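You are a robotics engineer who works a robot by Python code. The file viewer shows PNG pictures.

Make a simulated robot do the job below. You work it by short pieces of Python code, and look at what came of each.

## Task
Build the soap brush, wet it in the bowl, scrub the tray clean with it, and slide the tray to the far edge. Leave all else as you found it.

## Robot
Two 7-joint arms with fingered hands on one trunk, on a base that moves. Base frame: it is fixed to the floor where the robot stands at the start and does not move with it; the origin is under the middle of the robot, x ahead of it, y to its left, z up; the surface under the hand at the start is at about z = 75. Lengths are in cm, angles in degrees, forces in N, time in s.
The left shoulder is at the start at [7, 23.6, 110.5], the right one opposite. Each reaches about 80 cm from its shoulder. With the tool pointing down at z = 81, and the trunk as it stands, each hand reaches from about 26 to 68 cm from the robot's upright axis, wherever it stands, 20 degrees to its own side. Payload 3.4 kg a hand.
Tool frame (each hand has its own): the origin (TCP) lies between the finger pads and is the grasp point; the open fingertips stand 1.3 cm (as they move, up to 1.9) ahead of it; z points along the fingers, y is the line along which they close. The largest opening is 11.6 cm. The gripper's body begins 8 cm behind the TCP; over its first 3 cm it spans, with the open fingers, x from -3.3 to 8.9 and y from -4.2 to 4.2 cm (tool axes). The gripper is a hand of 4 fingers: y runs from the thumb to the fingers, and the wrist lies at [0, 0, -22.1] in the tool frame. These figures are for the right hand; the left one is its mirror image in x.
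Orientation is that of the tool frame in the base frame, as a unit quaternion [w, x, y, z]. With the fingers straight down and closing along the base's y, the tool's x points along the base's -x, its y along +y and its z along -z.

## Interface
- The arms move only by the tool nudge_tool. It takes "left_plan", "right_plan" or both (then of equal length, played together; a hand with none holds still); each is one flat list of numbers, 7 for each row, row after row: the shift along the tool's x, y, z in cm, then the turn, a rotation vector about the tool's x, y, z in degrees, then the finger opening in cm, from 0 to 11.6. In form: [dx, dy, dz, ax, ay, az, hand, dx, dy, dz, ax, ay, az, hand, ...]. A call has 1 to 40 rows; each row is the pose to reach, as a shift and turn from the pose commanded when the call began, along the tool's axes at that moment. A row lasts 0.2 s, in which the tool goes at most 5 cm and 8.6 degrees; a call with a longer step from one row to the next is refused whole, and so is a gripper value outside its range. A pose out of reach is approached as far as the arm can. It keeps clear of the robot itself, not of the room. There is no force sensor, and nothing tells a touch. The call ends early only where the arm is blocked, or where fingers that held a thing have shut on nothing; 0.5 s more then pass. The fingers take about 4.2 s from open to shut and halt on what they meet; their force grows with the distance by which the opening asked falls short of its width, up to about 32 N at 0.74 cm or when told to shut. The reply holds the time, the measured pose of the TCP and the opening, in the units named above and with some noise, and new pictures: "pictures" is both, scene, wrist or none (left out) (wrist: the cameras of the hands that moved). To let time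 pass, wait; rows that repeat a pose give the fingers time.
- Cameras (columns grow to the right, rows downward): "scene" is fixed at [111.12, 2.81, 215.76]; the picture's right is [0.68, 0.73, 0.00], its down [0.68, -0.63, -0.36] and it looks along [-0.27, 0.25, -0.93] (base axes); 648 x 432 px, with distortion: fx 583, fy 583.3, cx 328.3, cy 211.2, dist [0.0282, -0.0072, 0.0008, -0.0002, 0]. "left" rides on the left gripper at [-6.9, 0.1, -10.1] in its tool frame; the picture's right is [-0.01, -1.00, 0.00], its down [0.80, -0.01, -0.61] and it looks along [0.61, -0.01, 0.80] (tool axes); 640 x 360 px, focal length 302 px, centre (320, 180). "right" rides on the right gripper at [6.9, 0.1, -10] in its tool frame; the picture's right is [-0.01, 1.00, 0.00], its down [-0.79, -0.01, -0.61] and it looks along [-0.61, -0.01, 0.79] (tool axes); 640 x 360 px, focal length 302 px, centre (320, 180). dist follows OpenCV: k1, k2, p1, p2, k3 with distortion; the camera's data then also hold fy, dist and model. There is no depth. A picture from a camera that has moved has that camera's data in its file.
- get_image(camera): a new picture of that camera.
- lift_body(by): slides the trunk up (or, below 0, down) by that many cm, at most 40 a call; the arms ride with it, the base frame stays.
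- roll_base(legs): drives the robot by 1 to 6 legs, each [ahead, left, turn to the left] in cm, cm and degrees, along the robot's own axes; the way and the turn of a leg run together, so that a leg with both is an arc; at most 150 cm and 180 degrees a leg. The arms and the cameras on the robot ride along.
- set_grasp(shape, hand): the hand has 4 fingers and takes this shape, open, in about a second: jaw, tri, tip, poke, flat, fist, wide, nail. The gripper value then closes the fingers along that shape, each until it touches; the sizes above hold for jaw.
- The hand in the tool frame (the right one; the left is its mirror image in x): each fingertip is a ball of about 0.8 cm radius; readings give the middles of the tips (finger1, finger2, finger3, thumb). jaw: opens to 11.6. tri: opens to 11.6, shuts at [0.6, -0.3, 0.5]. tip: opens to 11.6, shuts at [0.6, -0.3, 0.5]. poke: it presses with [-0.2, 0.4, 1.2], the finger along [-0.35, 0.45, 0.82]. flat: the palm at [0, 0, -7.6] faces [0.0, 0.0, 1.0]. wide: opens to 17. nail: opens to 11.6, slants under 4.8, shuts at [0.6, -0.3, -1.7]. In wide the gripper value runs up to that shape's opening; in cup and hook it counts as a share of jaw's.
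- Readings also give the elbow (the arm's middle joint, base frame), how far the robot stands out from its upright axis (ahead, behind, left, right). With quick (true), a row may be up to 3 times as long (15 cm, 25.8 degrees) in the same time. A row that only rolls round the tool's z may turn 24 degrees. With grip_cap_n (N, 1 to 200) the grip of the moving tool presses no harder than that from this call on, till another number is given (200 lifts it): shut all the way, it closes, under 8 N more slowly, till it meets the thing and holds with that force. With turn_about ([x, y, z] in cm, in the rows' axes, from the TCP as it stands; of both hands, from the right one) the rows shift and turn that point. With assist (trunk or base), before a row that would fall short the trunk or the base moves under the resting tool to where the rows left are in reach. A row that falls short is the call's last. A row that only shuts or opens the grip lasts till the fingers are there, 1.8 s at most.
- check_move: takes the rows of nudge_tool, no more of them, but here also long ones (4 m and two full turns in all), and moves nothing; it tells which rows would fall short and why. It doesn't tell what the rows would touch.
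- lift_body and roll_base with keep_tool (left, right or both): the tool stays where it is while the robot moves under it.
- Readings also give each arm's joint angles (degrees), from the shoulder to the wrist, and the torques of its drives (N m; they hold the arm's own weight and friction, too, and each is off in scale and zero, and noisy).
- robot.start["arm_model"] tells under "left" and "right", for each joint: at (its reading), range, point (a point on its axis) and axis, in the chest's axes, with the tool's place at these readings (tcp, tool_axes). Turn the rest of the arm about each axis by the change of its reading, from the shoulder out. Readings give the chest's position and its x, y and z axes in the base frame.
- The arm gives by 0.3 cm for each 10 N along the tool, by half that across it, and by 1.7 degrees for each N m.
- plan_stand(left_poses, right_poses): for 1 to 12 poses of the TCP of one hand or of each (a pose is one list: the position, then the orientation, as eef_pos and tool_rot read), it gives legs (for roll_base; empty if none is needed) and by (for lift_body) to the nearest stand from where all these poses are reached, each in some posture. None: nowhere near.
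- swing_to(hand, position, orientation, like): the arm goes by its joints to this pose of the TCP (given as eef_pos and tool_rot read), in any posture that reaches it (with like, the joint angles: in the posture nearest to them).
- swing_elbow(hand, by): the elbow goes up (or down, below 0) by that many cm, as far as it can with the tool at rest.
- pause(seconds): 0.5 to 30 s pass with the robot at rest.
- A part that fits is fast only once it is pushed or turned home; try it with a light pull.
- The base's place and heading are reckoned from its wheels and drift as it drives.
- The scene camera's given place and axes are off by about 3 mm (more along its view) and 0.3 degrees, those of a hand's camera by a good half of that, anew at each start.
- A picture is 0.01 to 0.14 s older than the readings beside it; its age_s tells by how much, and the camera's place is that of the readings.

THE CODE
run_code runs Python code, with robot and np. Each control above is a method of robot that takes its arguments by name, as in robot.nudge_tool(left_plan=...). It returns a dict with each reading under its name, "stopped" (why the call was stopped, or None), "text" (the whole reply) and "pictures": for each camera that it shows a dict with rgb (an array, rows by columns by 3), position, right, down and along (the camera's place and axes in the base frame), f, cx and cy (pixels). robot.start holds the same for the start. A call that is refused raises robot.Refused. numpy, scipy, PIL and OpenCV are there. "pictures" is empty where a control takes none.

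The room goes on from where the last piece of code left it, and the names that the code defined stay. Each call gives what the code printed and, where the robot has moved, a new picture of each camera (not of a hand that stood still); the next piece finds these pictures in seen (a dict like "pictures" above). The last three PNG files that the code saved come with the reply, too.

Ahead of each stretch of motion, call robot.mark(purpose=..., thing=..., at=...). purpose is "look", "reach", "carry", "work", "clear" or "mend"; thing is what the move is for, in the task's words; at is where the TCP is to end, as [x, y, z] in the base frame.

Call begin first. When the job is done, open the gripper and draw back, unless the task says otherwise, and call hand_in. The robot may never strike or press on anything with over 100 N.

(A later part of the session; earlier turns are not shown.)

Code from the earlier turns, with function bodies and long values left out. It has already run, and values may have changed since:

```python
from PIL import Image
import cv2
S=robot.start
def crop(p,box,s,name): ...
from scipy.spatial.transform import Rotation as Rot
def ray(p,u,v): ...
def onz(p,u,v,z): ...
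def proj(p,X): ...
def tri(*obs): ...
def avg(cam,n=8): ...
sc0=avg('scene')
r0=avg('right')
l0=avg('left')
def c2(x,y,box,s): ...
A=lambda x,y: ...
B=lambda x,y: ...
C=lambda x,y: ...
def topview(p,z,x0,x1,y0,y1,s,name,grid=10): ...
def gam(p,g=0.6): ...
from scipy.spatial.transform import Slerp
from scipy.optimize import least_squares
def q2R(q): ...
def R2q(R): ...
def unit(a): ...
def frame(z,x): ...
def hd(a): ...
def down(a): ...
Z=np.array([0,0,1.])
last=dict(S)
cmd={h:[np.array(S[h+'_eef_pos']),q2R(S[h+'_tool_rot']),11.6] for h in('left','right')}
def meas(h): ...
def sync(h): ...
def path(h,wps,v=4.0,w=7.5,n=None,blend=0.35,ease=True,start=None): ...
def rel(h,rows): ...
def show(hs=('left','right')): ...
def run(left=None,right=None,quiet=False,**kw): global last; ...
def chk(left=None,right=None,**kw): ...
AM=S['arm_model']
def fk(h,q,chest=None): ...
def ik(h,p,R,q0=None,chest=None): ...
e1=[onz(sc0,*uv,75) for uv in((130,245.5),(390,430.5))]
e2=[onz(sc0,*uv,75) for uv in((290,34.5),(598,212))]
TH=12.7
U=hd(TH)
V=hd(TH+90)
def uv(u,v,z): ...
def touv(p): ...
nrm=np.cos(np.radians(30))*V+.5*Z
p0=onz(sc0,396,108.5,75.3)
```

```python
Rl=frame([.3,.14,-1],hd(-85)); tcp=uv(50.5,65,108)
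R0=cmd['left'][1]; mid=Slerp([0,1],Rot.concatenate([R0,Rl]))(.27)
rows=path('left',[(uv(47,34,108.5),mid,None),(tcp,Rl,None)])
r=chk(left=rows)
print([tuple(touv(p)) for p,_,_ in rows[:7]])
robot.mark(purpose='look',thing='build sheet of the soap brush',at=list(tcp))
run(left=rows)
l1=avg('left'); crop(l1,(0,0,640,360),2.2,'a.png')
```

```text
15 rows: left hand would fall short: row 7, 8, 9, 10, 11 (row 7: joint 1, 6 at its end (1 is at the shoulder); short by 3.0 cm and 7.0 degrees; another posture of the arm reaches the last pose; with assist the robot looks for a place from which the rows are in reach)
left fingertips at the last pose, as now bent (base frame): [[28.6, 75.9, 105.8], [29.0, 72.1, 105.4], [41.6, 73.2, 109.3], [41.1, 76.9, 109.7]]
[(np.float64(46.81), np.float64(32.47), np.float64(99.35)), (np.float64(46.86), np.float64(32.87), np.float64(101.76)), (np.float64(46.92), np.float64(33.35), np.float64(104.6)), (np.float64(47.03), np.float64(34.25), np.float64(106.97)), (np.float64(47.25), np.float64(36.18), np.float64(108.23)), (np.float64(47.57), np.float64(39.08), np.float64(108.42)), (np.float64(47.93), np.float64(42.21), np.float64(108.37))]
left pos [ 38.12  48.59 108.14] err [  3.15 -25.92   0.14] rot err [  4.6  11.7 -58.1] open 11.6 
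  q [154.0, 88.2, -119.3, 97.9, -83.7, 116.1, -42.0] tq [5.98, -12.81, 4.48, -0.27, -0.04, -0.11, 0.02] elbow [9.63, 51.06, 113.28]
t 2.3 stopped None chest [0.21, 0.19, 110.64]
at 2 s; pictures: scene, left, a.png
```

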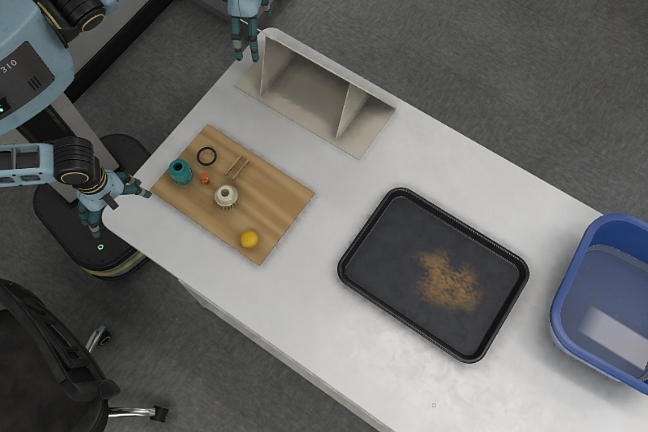

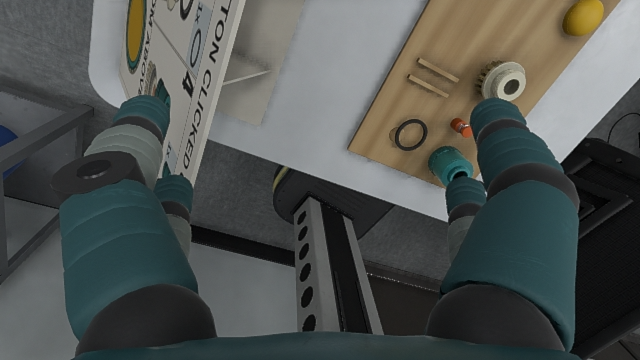

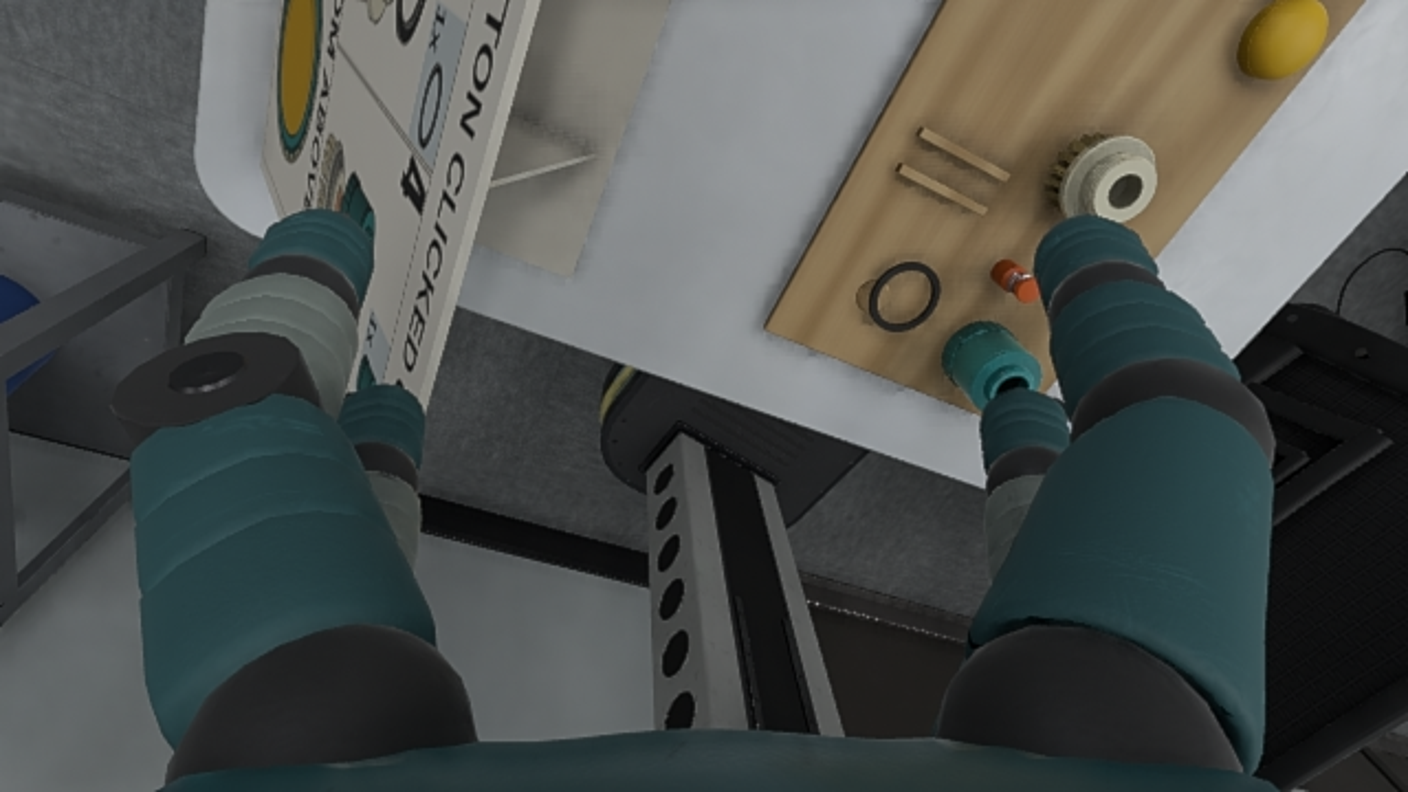

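```python
print(last['text'])
sync('left')
r=robot.check_move(left_plan=[0,0,0,0,0,0,11.6]); print(r)
p,R=meas('left'); print((p+R.apply(last['left_fingertips'])).round(2))
print(fk('left',last['left_joint angles'])[0])
```

```text
t: 2.3
left_eef_pos: [38.12, 48.59, 108.14]
left_tool_rot: [0.061, -0.317, 0.946, -0.028]
left_opening: 11.6
left_shape: jaw
left_fingertips: [[-1.91, 6.62, 0.51], [1.87, 6.59, 0.5], [2.0, -6.6, 0.46], [-1.93, -6.51, 0.56]]
left_joint angles: [154.0, 88.2, -119.3, 97.9, -83.7, 116.1, -42.0]
left_joint torques: [5.98, -12.81, 4.48, -0.27, -0.04, -0.11, 0.02]
left_elbow: [9.63, 51.06, 113.28]
left hand out of reach, approached as far as the arm can: row 7 (row 7: joint 1, 6 at its end (1 is at the shoulder); short by 3.2 cm and 7.0 degrees)
right_eef_pos: [47.47, 1.25, 100.85]
right_tool_rot: [-0.001, 0.0, 1.0, -0.001]
right_opening: 11.56
right_shape: jaw
right_fingertips: [[1.96, 6.56, 0.55], [-1.87, 6.61, 0.49], [-1.88, -6.59, 0.48], [1.83, -6.53, 0.45]]
right_joint angles: [128.7, 4.6, -119.2, 77.0, -45.9, 79.2, 147.6]
right_joint torques: [11.43, 2.03, 4.87, -4.0, 0.04, 0.08, 0.04]
right_elbow: [29.23, -23.45, 127.03]
left joints allow a turn about the tool's z of: [130.0, -210.0]
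trunk travel left (down, up): [-61.2, 32.8]
robot x, y, heading: [0.06, 0.09, 0.2]
stands out: [52.4, 26.3, 56.6, 30.3]
chest position: [0.21, 0.19, 110.64]
chest axes: [[1.0, 0.0, -0.0024], [0.0, 1.0, -0.0015], [0.0024, 0.0015, 1.0]]
{'stopped': None, 'text': 'every row is in reach\nleft fingertips at the last pose, as now bent (base frame): [[35.6, 54.9, 107.4], [32.6, 52.6, 107.0], [40.4, 42.1, 108.2], [43.5, 44.4, 108.6]]', 'every row is in reach': '', 'left fingertips at the last pose, as now bent (base frame)': [[35.6, 54.9, 107.4], [32.6, 52.6, 107.0], [40.4, 42.1, 108.2], [43.5, 44.4, 108.6]], 'pictures': {}}
[[ 35.75  55.01 107.21]
 [ 32.78  52.71 106.86]
 [ 40.53  42.11 108.09]
 [ 43.6   44.55 108.37]]
[ 37.73622558  48.46591451 108.42120216]
at 2 s; pictures: scene
```

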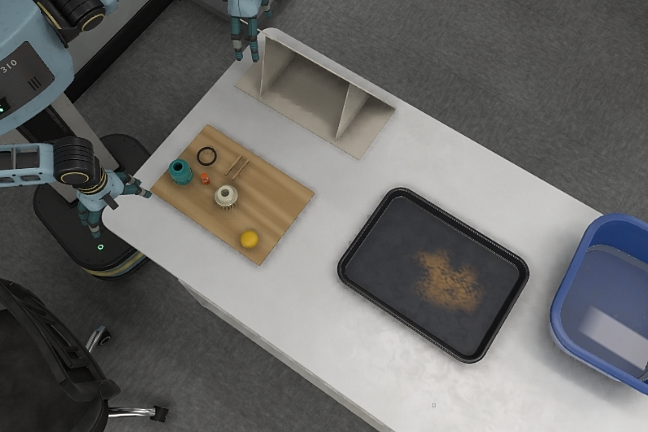

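```python
def sync(h):
    key=h+' fingertips at the last pose, as now bent (base frame)'; ft=np.array(last[h+'_fingertips']); a=[];b=[]
    for d in [(200,0,0),(-200,3.03,0),(0,200.02,0),(1.05,-200,0),(0,0.07,200),(0,0,-200.04)]:
        r=robot.check_move(**{h+'_plan':list(d)+[0,0,0,min(cmd[h][2],11.6)]}); a+=list(ft+d); b+=list(r[key])
    a=np.array(a);b=np.array(b); R,e=Rot.align_vectors(b-b.mean(0),a-a.mean(0))
    cmd[h][0]=b.mean(0)-R.apply(a.mean(0)); cmd[h][1]=R
    return e
print(sync('left'),sync('right')); show()
def run(left=None,right=None,quiet=False,force=False,**kw):
    global last
    d={h:list(r) for h,r in(('left',left),('right',right)) if r}
    n=max(len(r) for r in d.values())
    for r in d.values(): r+= [r[-1]]*(n-len(r))
    plans={h+'_plan':rel(h,r) for h,r in d.items()}
    c=robot.check_move(**plans)
    if 'every row is in reach' not in c['text'] and not force: raise RuntimeError('not run: '+c['text'])
    last=robot.nudge_tool(**plans,**kw)
    for h,r in d.items(): cmd[h]=[np.array(r[-1][0],float),r[-1][1],r[-1][2]]
    ex=extra()
    if last['stopped'] or 'out of reach' in last['text']:
        for h in d: sync(h)
        show(d.keys()); raise RuntimeError('ended early: '+str(last['stopped'])+str(ex))
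    if ex: print(ex)
    if not quiet: show(d.keys())
    return last
def extra(): return [l for l in last['text'].split('\n') if l.split(':')[0] not in S and 'joints allow' not in l]
D=lambda x,y:c2(x,y,(0,0),2.2)
print('shelf front leg',touv(onz(l1,*D(205,245),0)),'back leg',touv(onz(l0,241,236,0)))
print('wall',touv(onz(l0,330,224,0)),touv(onz(l1,*D(430,497),0)),touv(onz(l1,*D(640,558),0)),touv(onz(sc0,120,55,0)))
print('shelf in scene',touv(onz(sc0,281,0,0)),touv(onz(sc0,255,24,0)))
print('chair casters',touv(onz(sc0,104,337,3)),touv(onz(sc0,160,414,3)))
print('desk body foot',touv(onz(sc0,204,307,0)),touv(onz(sc0,380,431,0)), 'top',touv(onz(sc0,178,279,70)))
topview(gam(l1),0,-120,120,-100,220,3,'a.png',20)
topview(gam(r0),0,-20,340,-160,100,3,'b.png',20)
crop(gam(sc0),(0,0,330,300),3.5,'c.png')
```

```text
Traceback (most recent call last):
  File "code8", line 9, in <module>
    print(sync('left'),sync('right')); show()
          ~~~~^^^^^^^^
  File "code8", line 5, in sync
    r=robot.check_move(**{h+'_plan':list(d)+[0,0,0,min(cmd[h][2],11.6)]}); a+=list(ft+d); b+=list(r[key])
Refused: 200 is not a number from -150 to 150
at 2 s; pictures: none, as the robot has not moved
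```

```python
def sync(h):
    key=h+' fingertips at the last pose, as now bent (base frame)'; ft=np.array(last[h+'_fingertips']); a=[];b=[]
    for d in [(60,0,0),(-60,3.03,0),(0,60.02,0),(1.05,-60,0),(0,0.07,60),(0,0,-60.04)]:
        r=robot.check_move(**{h+'_plan':list(d)+[0,0,0,min(cmd[h][2],11.6)]}); a+=list(ft+d); b+=list(r[key])
    a=np.array(a);b=np.array(b); R,e=Rot.align_vectors(b-b.mean(0),a-a.mean(0))
    if e<1: cmd[h][0]=b.mean(0)-R.apply(a.mean(0)); cmd[h][1]=R
    else: cmd[h][0],cmd[h][1]=meas(h)
    return e
import time; t0=time.time()
print(sync('left'), sync('right'), time.time()-t0); show()
def run(left=None,right=None,quiet=False,force=False,**kw):
    global last
    d={h:list(r) for h,r in(('left',left),('right',right)) if r}
    n=max(len(r) for r in d.values())
    for r in d.values(): r+= [r[-1]]*(n-len(r))
    plans={h+'_plan':rel(h,r) for h,r in d.items()}
    c=robot.check_move(**plans)
    if 'every row is in reach' not in c['text'] and not force: raise RuntimeError('not run: '+c['text'])
    last=robot.nudge_tool(**plans,**kw)
    for h,r in d.items(): cmd[h]=[np.array(r[-1][0],float),r[-1][1],r[-1][2]]
    ex=extra()
    if last['stopped'] or 'out of reach' in last['text']:
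        for h in d: sync(h)
        show(d.keys()); raise RuntimeError('ended early: '+str(last['stopped'])+str(ex))
    if ex: print(ex)
    if not quiet: show(d.keys())
    return last
def extra(): return [l for l in last['text'].split('\n') if l.split(':')[0] not in S and 'joints allow' not in l]
D=lambda x,y:c2(x,y,(0,0),2.2)
print('shelf front leg',touv(onz(l1,*D(205,245),0)),'back leg',touv(onz(l0,241,236,0)))
print('wall',touv(onz(l0,330,224,0)),touv(onz(l1,*D(430,497),0)),touv(onz(l1,*D(640,558),0)),touv(onz(sc0,120,55,0)))
print('shelf in scene',touv(onz(sc0,281,0,0)),touv(onz(sc0,255,24,0)))
print('chair casters',touv(onz(sc0,104,337,3)),touv(onz(sc0,160,414,3)))
print('desk body foot',touv(onz(sc0,204,307,0)),touv(onz(sc0,380,431,0)), 'top',touv(onz(sc0,178,279,70)))
topview(gam(l1),0,-120,120,-100,220,3,'a.png',20)
topview(gam(r0),0,-20,340,-160,100,3,'b.png',20)
crop(gam(sc0),(0,0,330,300),3.5,'c.png')
```

```text
0.42138766976417164 0.3906271629720647 7.496337890625
left pos [ 38.12  48.59 108.14] err [ 0.16  0.12 -0.19] rot err [-0.2  0.3 -0. ] open 11.6 
  q [154.0, 88.2, -119.3, 97.9, -83.7, 116.1, -42.0] tq [5.98, -12.81, 4.48, -0.27, -0.04, -0.11, 0.02] elbow [9.63, 51.06, 113.28]
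right pos [ 47.47   1.25 100.85] err [0.15 0.08 0.  ] rot err [-0.2  0.1  0. ] open 11.56 
  q [128.7, 4.6, -119.2, 77.0, -45.9, 79.2, 147.6] tq [11.43, 2.03, 4.87, -4.0, 0.04, 0.08, 0.04] elbow [29.23, -23.45, 127.03]
t 2.3 stopped None chest [0.21, 0.19, 110.64]
shelf front leg [-13.29  95.38   0.  ] back leg [-54.19  96.5    0.  ]
wall [-55.36  49.16   0.  ] [-55.83  47.9    0.  ] [-57.84  -2.85   0.  ] [-55.98  56.69   0.  ]
shelf in scene [-15.39 121.4    0.  ] [-17.15 103.83  -0.  ]
chair casters [ 23.09 -38.88   3.  ] [ 56.73 -47.52   3.  ]
desk body foot [ 44.98 -10.11   0.  ] [122.21  -9.38   0.  ] top [ 55.72 -11.97  70.  ]
at 2 s; pictures: scene, a.png, b.png, c.png
```

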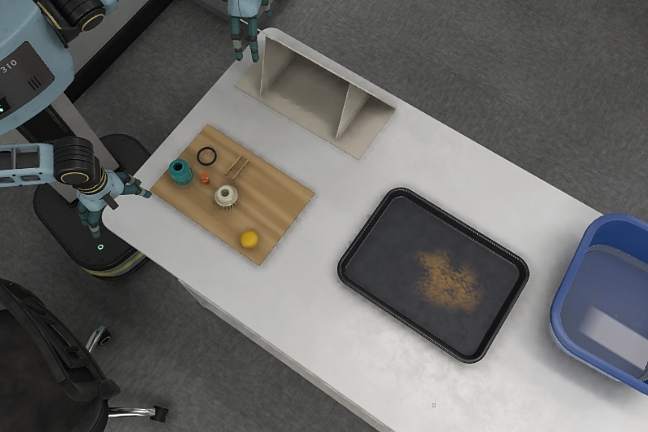

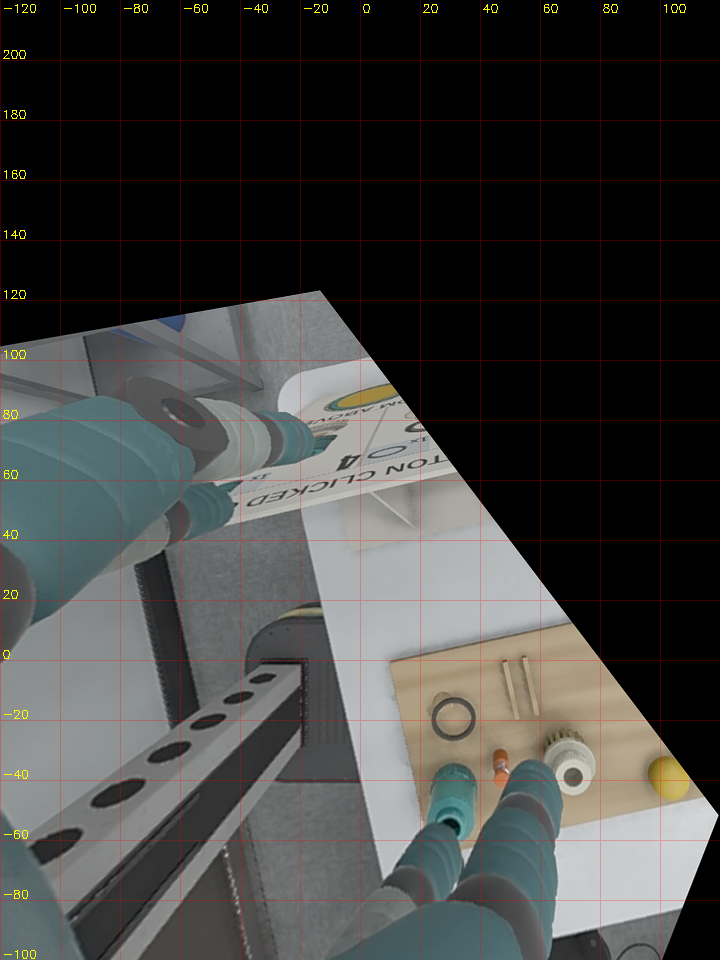

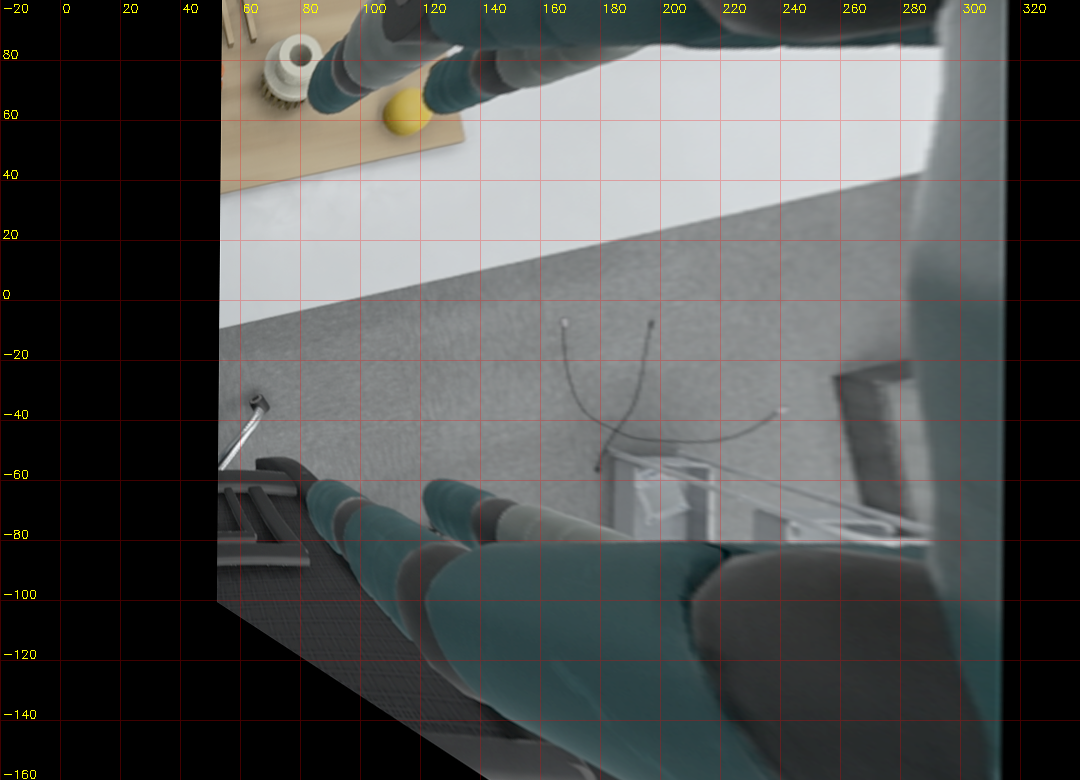

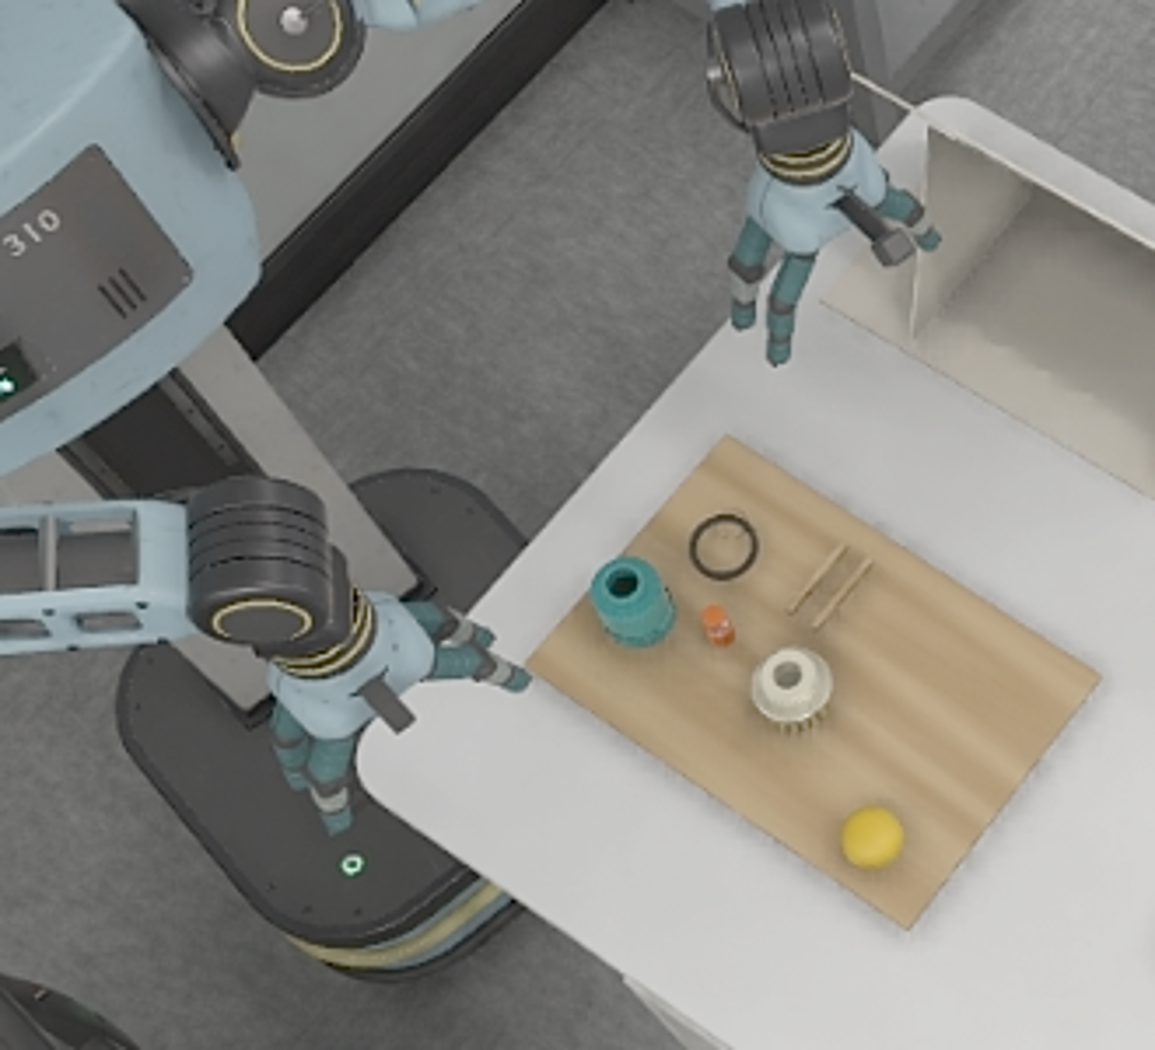

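```python
def leg(p0,p1):
    th=np.radians(p1[2]-p0[2]); d=Rot.from_euler('z',-p0[2],degrees=True).apply([p1[0]-p0[0],p1[1]-p0[1],0])[:2]
    M=np.eye(2) if abs(th)<1e-6 else np.array([[np.sin(th),-(1-np.cos(th))],[1-np.cos(th),np.sin(th)]])/th
    return [round(float(x),2) for x in list(np.linalg.solve(M,d))+[p1[2]-p0[2]]]
def other(r,hs=('left','right')):
    global last
    last=r
    for h in hs: sync(h)
    print(extra(),last['robot x, y, heading'],last['stands out']); show(hs)
g=uv(6,12,0)
robot.mark(purpose='look',thing='build sheet of the soap brush',at=list(tcp))
other(robot.roll_base(legs=[leg(last['robot x, y, heading'],[g[0],g[1],TH])]))
Rl=frame([.3,.14,-1],hd(-85)); tcp=uv(50.5,66,106.5)
rows=path('left',[(tcp,Rl,None)])
r=chk(left=rows)
l2=avg('left',4); r2=avg('right'); crop(r2,(0,0,640,360),2,'a.png')
```

```text
[] [3.06, 12.92, 12.4] [52.3, 26.3, 56.5, 30.4]
left pos [ 29.97  68.53 108.25] err [ 0.05  0.06 -0.09] rot err [-0. -0.  0.] open 11.6 
  q [153.9, 88.3, -119.2, 98.2, -83.8, 116.1, -41.9] tq [5.41, -11.94, 4.39, -0.45, -0.07, -0.14, -0.04] elbow [1.7, 64.53, 112.91]
right pos [ 49.16  24.29 100.71] err [-0.09  0.02 -0.14] rot err [0.  0.1 0.1] open 11.56 
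  q [128.7, 4.7, -119.2, 77.0, -45.9, 79.2, 147.6] tq [10.65, 1.85, 4.61, -4.21, -0.02, 0.13, 0.05] elbow [36.73, -3.45, 126.91]
t 4.4 stopped None chest [3.48, 13.18, 110.64]
8 rows: every row is in reach
left fingertips at the last pose, as now bent (base frame): [[28.4, 76.9, 104.3], [28.8, 73.1, 103.9], [41.4, 74.2, 107.8], [40.9, 78.0, 108.2]]
at 4 s; pictures: scene, right, left, a.png
```

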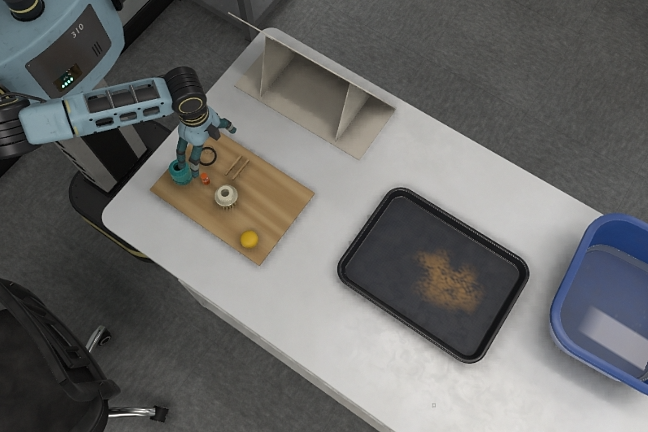

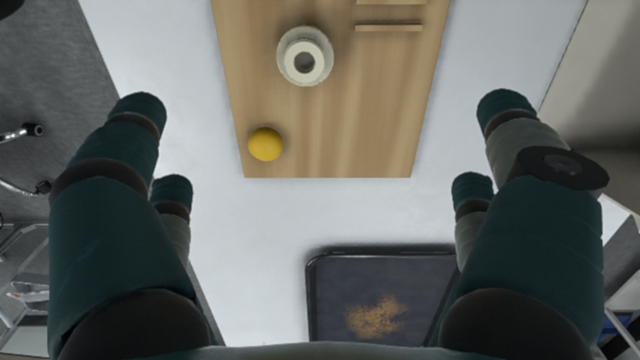

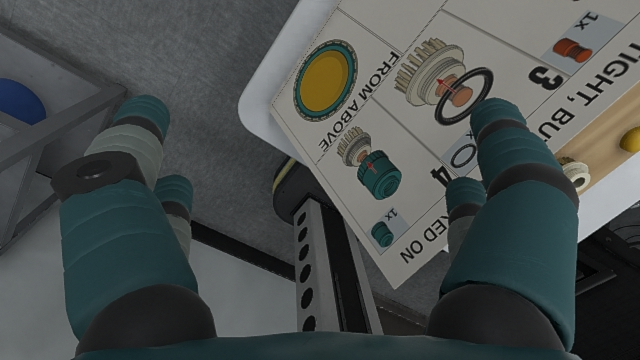

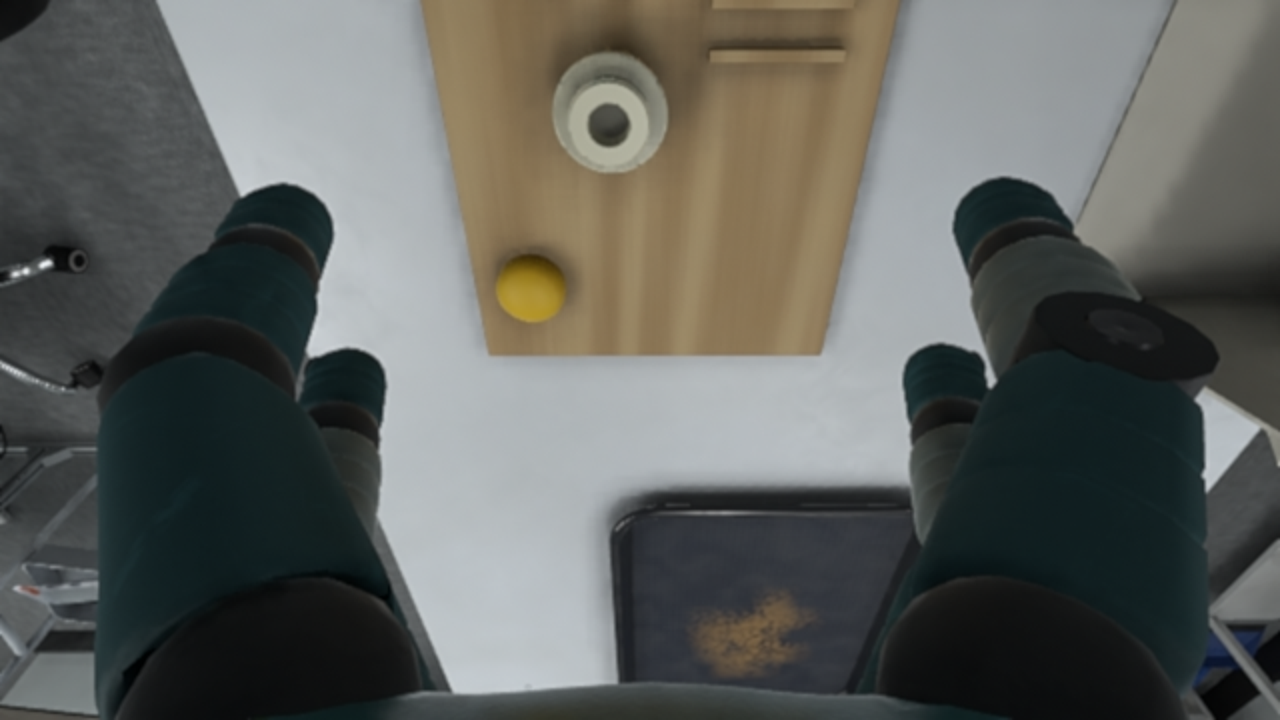

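```python
Rl=frame([.3,.14,-1],hd(-80)); tcp=uv(55,67,107)
rows=path('left',[(tcp,Rl,None)])
robot.mark(purpose='look',thing='build sheet of the soap brush',at=list(tcp))
run(left=rows)
l3=avg('left',6)
def sheet(p,s=28):
    a=np.arange(78,31,-1/s); b=np.arange(31.5,-1,-1/s); Aa,Bb=np.meshgrid(a,b)
    P=Aa.ravel()[:,None]*U+(59.2-.5*Bb.ravel())[:,None]*V+(75.3+.866*Bb.ravel())[:,None]*Z
    m=proj(p,P).reshape(Aa.shape+(2,)).astype(np.float32)
    return cv2.remap(gam(p,.8)['rgb'],m[...,0],m[...,1],cv2.INTER_CUBIC)
Image.fromarray(sheet(l3)).save('a.png'); Image.fromarray(sheet(l2)).save('b.png')
```

```text
left pos [ 39.    77.51 107.03] err [0.08 0.06 0.03] rot err [-0.2  0.1  0.1] open 11.6 
  q [141.2, 76.3, -120.3, 75.9, -87.2, 93.8, -4.8] tq [8.02, -12.58, 4.74, -0.01, -0.01, -0.16, -0.01] elbow [5.95, 64.24, 116.84]
t 7.5 stopped None chest [3.54, 13.27, 110.64]
at 7 s; pictures: scene, left, a.png, b.png
```

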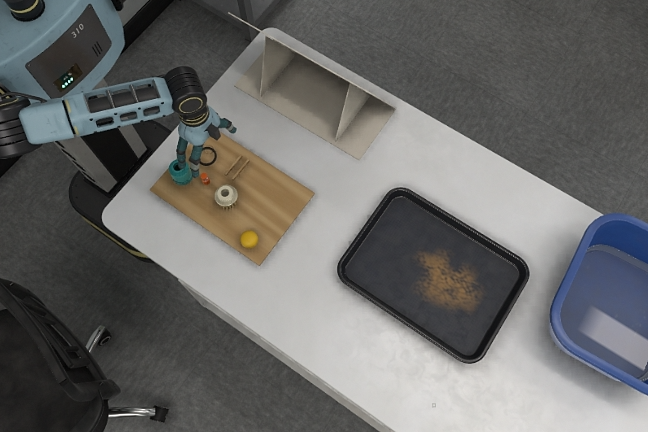

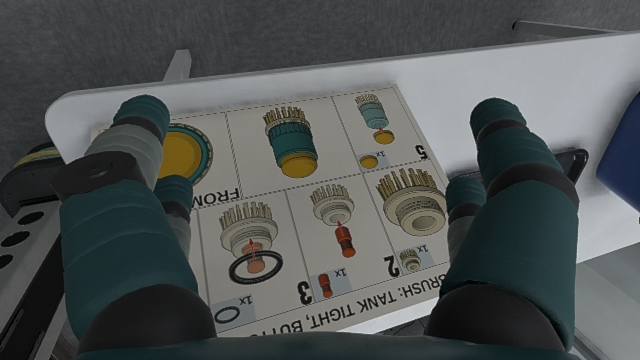

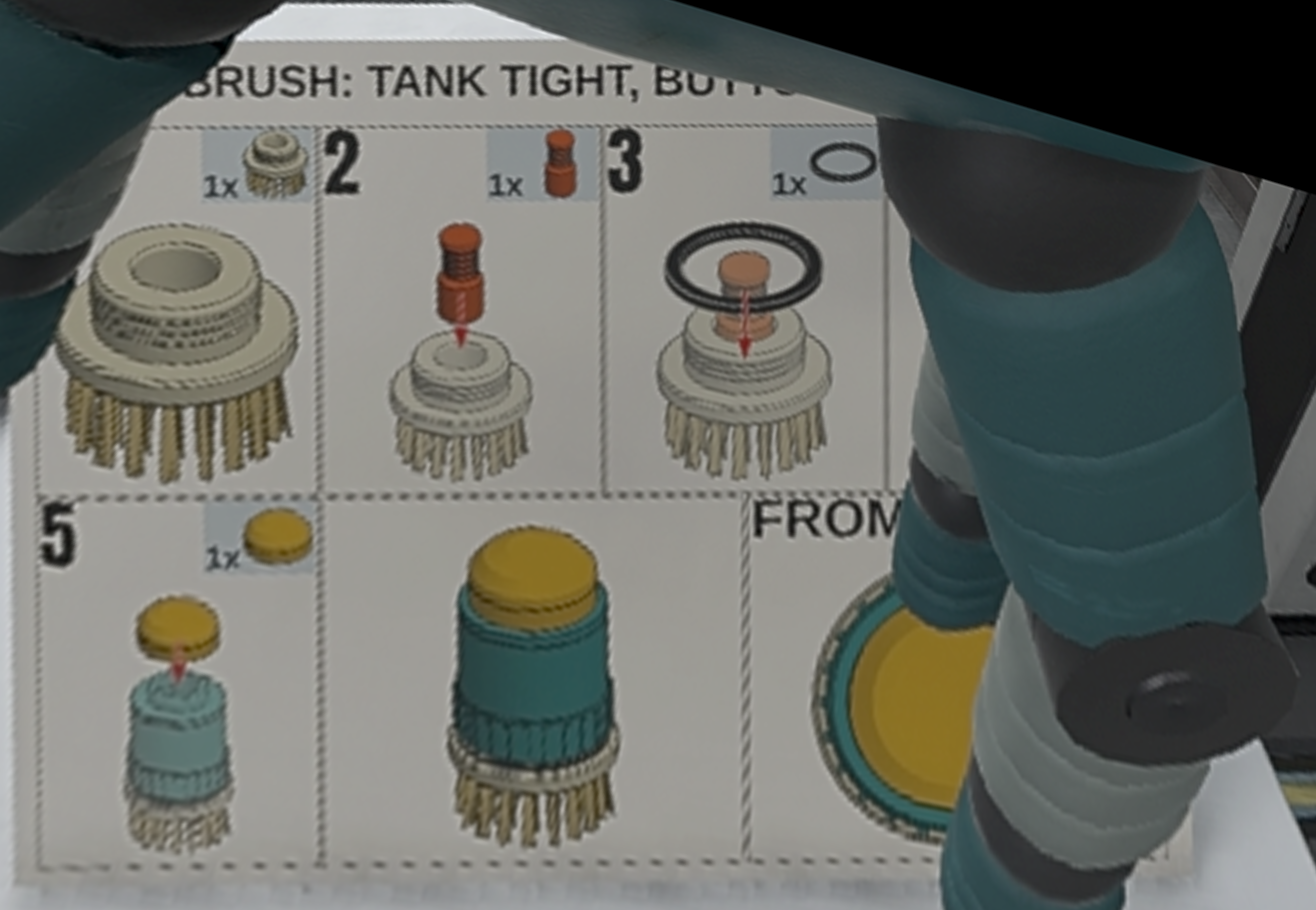

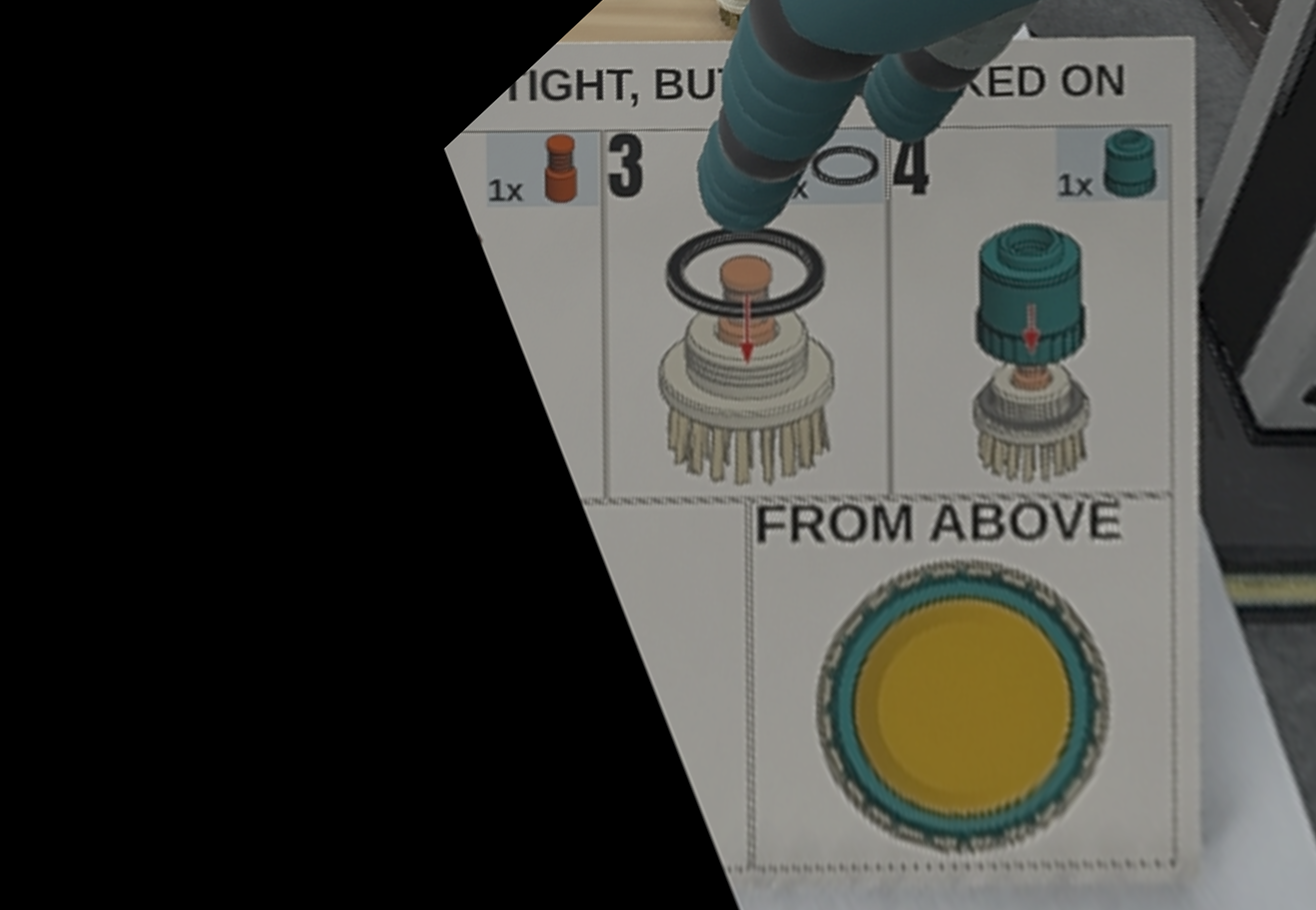

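```python
print('feet',touv(onz(l3,183,50,3)),touv(onz(l3,176,82,3)),touv(onz(l3,514,24,3)))
def circ(c,r,n=72,R=None):
    a=np.linspace(0,2*np.pi,n,endpoint=False); P=np.stack([r*np.cos(a),r*np.sin(a),0*a],1)
    return np.array(c)+(P if R is None else R.apply(P))
def view(p,c,half=40,s=7,circles=(),pts=(),g=.8):
    u,v=proj(p,c)[0] if len(c)==3 else c; x0,y0=int(u-half),int(v-half)
    im=Image.fromarray(gam(p,g)['rgb']).crop((x0,y0,x0+2*half,y0+2*half)).resize((int(2*half*s),)*2,Image.BICUBIC); im=np.array(im)
    f=lambda X:(proj(p,X)-[x0,y0]+.5)*s-.5
    for cc in circles:
        for q in f(circ(cc[0],cc[1],48,cc[2] if len(cc)>2 else None)): cv2.circle(im,(int(round(q[0])),int(round(q[1]))),1,(255,0,255),-1)
    for X in pts: q=f(X)[0]; cv2.drawMarker(im,(int(round(q[0])),int(round(q[1]))),(0,255,0),0,9)
    for t in range(-(-x0//10)*10,x0+2*half,10):
        x=int((t-x0+.5)*s); cv2.line(im,(x,0),(x,6),(255,255,0)); 
        if t%20==0: cv2.putText(im,str(t),(x-12,18),0,.4,(255,255,0))
    for t in range(-(-y0//10)*10,y0+2*half,10):
        y=int((t-y0+.5)*s); cv2.line(im,(0,y),(6,y),(255,255,0)); 
        if t%20==0: cv2.putText(im,str(t),(8,y+4),0,.4,(255,255,0))
    return im
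def save(name,*ims):
    H=max(i.shape[0] for i in ims); Image.fromarray(np.hstack([np.pad(i,((0,H-i.shape[0]),(0,0),(0,0))) for i in ims])).save(name)
save('a.png',view(r0,(527,72),45,6),view(r2,(305,56),45,6),view(l1,(502,82),30,9))
save('b.png',view(l1,(461,128),20,14),view(l1,(410,135),28,10),view(l1,(585,20),28,10))
print('head top',tri((r0,*B(594,411)),(l1,*D(1126,191))),tri((r0,*B(594,411)),(l1,*D(1126,191)),(r2,304,62)))
print('valve top',tri((sc0,*c2(485,452,(160,135),11)),(l1,*D(1028,291))))
print('board corner',tri((l0,391.5,116),(l1,*D(764,328))),tri((r0,*B(50,978)),(r2,244.5,177.3)))
print('rail',tri((r0,*B(775,185)),(l1,*D(1007,178)),(r2,355,27.7)))
```

```text
feet [41.2  55.56  3.  ] [36.33 45.84  3.  ] [176.43  54.14   3.  ]
head top (array([51.42, 23.32, 80.65]), [0.04, 0.04]) (array([51.42, 23.25, 80.64]), [0.08, 0.07, 0.1])
valve top (array([43.6, 22.2, 79.7]), [0.19, 0.19])
board corner (array([30.39, 33.41, 75.55]), [0.04, 0.04]) (array([70.25, 17.62, 76.12]), [0.1, 0.1])
rail (array([48.04, 27.75, 76.87]), [0.06, 0.03, 0.06])
at 7 s; pictures: a.png, b.png
```

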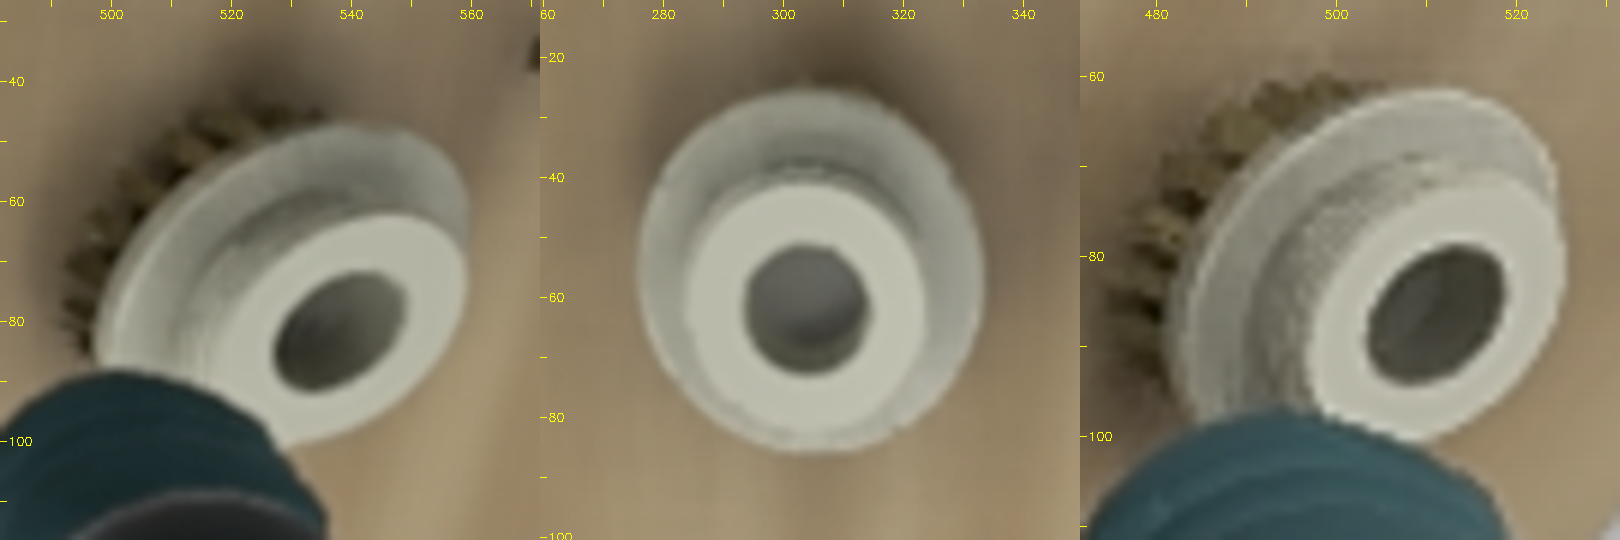

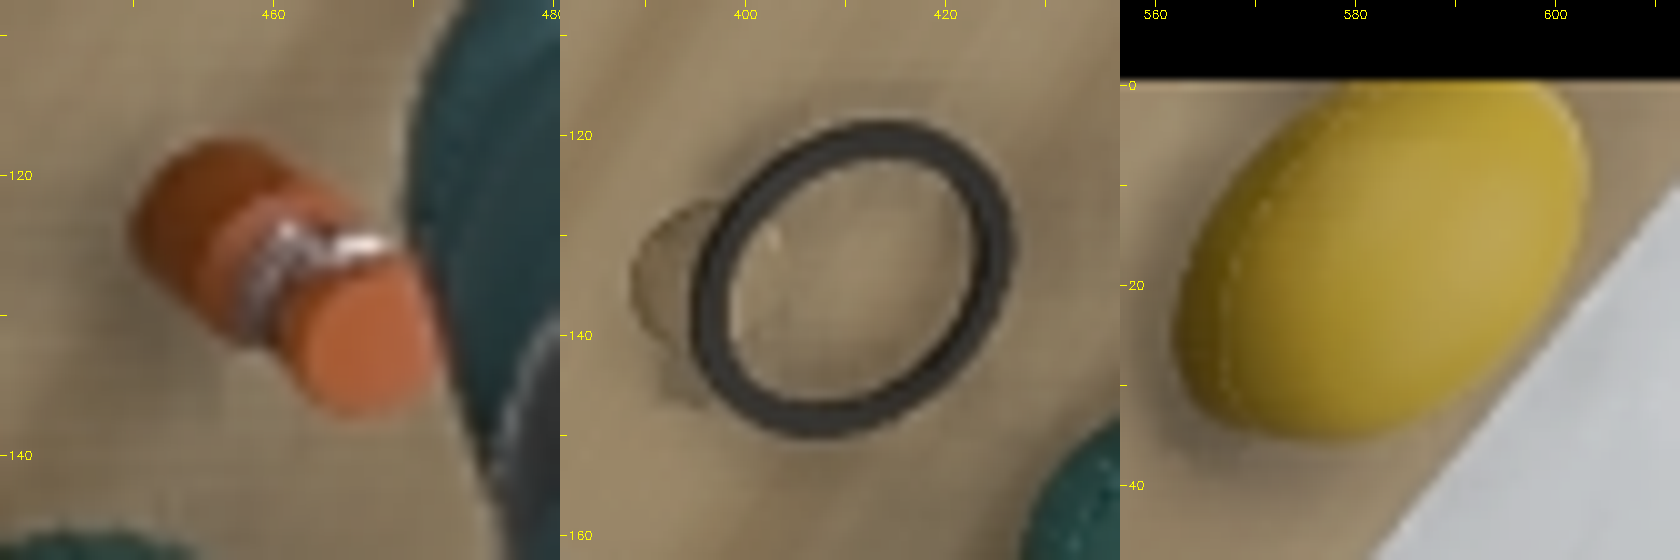

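```python
pics={'sc0':(sc0,'scene',0),'r0':(r0,'right',0),'l0':(l0,'left',0),'l1':(l1,'left',0),'r2':(r2,'right',1)}
obs=[('c1','sc0',*A(62,475)),('c1','l0',*C(1095,370)),('c2','sc0',*A(718,934)),('c2','r0',*B(50,978)),('c2','r2',244.3,177.2),
('c3','sc0',*A(1048,499)),('c3','r2',410.3,177.0),('c4','sc0',*A(406,83)),('c4','l0',391.3,115.6),('c4','l1',*D(766,328)),
('head','sc0',*A(511,497)),('head','r0',538.1,81.8),('head','r2',303.9,62.1),('head','l1',511.1,86.5),
('tank','sc0',*c2(194,349,(160,135),11)),('tank','l0',*C(958,301)),
('ring','sc0',*c2(515,235,(160,135),11)),('ring','l0',*C(351,220)),('ring','l1',410.7,134.4),
('valve','sc0',*c2(485,452,(160,135),11)),('valve','l1',466.9,131.9),
('rail','r0',*B(775,185)),('rail','l1',*D(1007,178)),('rail','r2',354.7,27.7),('rail','sc0',*c2(797,480,(160,135),11))]
def corr(p,m,b=None,e=None):
    q=dict(p); M=np.stack([p['right'],p['down'],p['along']],1)
    M=Rot.from_matrix(M).as_matrix(); pos=np.array(p['position'])+M@m[3:]; M=M@Rot.from_rotvec(np.radians(m[:3])).as_matrix()
    if e is not None: pos=pos+e[3:]; M=Rot.from_rotvec(np.radians(e[:3])).as_matrix()@M
    if b is not None: Rz=Rot.from_euler('z',b[2],degrees=True).as_matrix(); pos=Rz@pos+[b[0],b[1],0]; M=Rz@M
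    q['position']=pos; q['right'],q['down'],q['along']=M.T; return q
def BA(verbose=True):
    global mount,PT,CP
    names=sorted({o[0] for o in obs}); pk=list(pics); cams=['scene','left','right']
    X0=[tri(*[(pics[o[1]][0],o[2],o[3]) for o in obs if o[0]==n])[0] for n in names]
    def unpack(x):
        m={c:x[6*i:6*i+6] for i,c in enumerate(cams)}; b=x[18:21]; e=x[21:21+6*len(pk)].reshape(-1,6); P=dict(zip(names,x[21+6*len(pk):].reshape(-1,3)))
        cp={k:corr(pics[k][0],m[pics[k][1]],b if pics[k][2]==0 else None,e[i]) for i,k in enumerate(pk)}
        return m,b,e,P,cp
    def f(x):
        m,b,e,P,cp=unpack(x); r=[]
        for n,k,u,v in obs: r+=list((proj(cp[k],P[n])[0]-[u,v])/.4)
        r+=list(m['scene']/[.3,.3,.3,.3,.3,.6])+list(m['left']/.17)+list(m['right']/.17)+list(b/[.15,.15,.15])+list((e/[.06,.06,.06,.04,.04,.04]).ravel())
        r+=[(P['c1'][2]-P[c][2])/.02 for c in('c2','c3','c4')]
        return r
    s=least_squares(f,np.r_[np.zeros(21+6*len(pk)),np.ravel(X0)]); mount,b,e,PT,CP=unpack(s.x)
    sd=np.sqrt(np.diag(np.linalg.inv(s.jac.T@s.jac)))[21+6*len(pk):].reshape(-1,3)
    if verbose:
        print('cost',s.cost,{k:v.round(2) for k,v in mount.items()},b.round(2))
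        for n,d in zip(names,sd): print(n,PT[n].round(2),d.round(2))
        print([(o[0],o[1],(s.fun[2*i:2*i+2]*.4).round(1)) for i,o in enumerate(obs) if np.abs(s.fun[2*i:2*i+2]).max()>1.6])
BA()
H=PT['head']; zb=PT['c1'][2]
hc=[(H,.98),(H,1.85),(H-1.5*Z,1.9),(H-1.5*Z,2.85),(H-2.2*Z,2.85)]
save('a.png',view(CP['r0'],(527,72),45,6,hc),view(CP['r2'],(305,56),45,6,hc),view(CP['l1'],(502,82),30,9,hc))
Vv=PT['valve']; vb=np.r_[Vv[:2],zb]; T=PT['tank']; tb=np.r_[T[:2],zb]
save('b.png',view(CP['l1'],(461,128),20,14,[(Vv,.75),(vb,.85),(vb+1.9*Z,.85)]),view(CP['l0'],(470,44),40,7,[(PT['ring'],2.75),(PT['ring'],2.2)]),view(CP['l0'],(570,50),56,5,[(T,1.15),(T,1.6),(T-.7*Z,2.55),(tb,2.7),(tb+1.4*Z,2.7)]))
```

```text
cost 10.013505403248255 {'scene': array([-0.1 ,  0.19,  0.06, -0.04, -0.05,  0.17]), 'left': array([0.08, 0.05, 0.03, 0.19, 0.05, 0.03]), 'right': array([-0.13, -0.01,  0.03, -0.01,  0.1 ,  0.12])} [ 0.03 -0.02  0.  ]
c1 [35.68 10.29 76.15] [0.16 0.2  0.22]
c2 [70.55 17.61 76.15] [0.19 0.19 0.22]
c3 [65.57 40.94 76.15] [0.18 0.16 0.22]
c4 [30.76 33.36 76.15] [0.15 0.14 0.22]
head [51.63 23.19 80.71] [0.14 0.15 0.2 ]
rail [48.27 27.67 77.  ] [0.14 0.14 0.22]
ring [38.53 26.95 76.52] [0.14 0.16 0.27]
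tank [38.56 18.82 81.78] [0.14 0.18 0.22]
valve [43.98 22.3  79.84] [0.15 0.17 0.24]
[]
at 7 s; pictures: a.png, b.png
```

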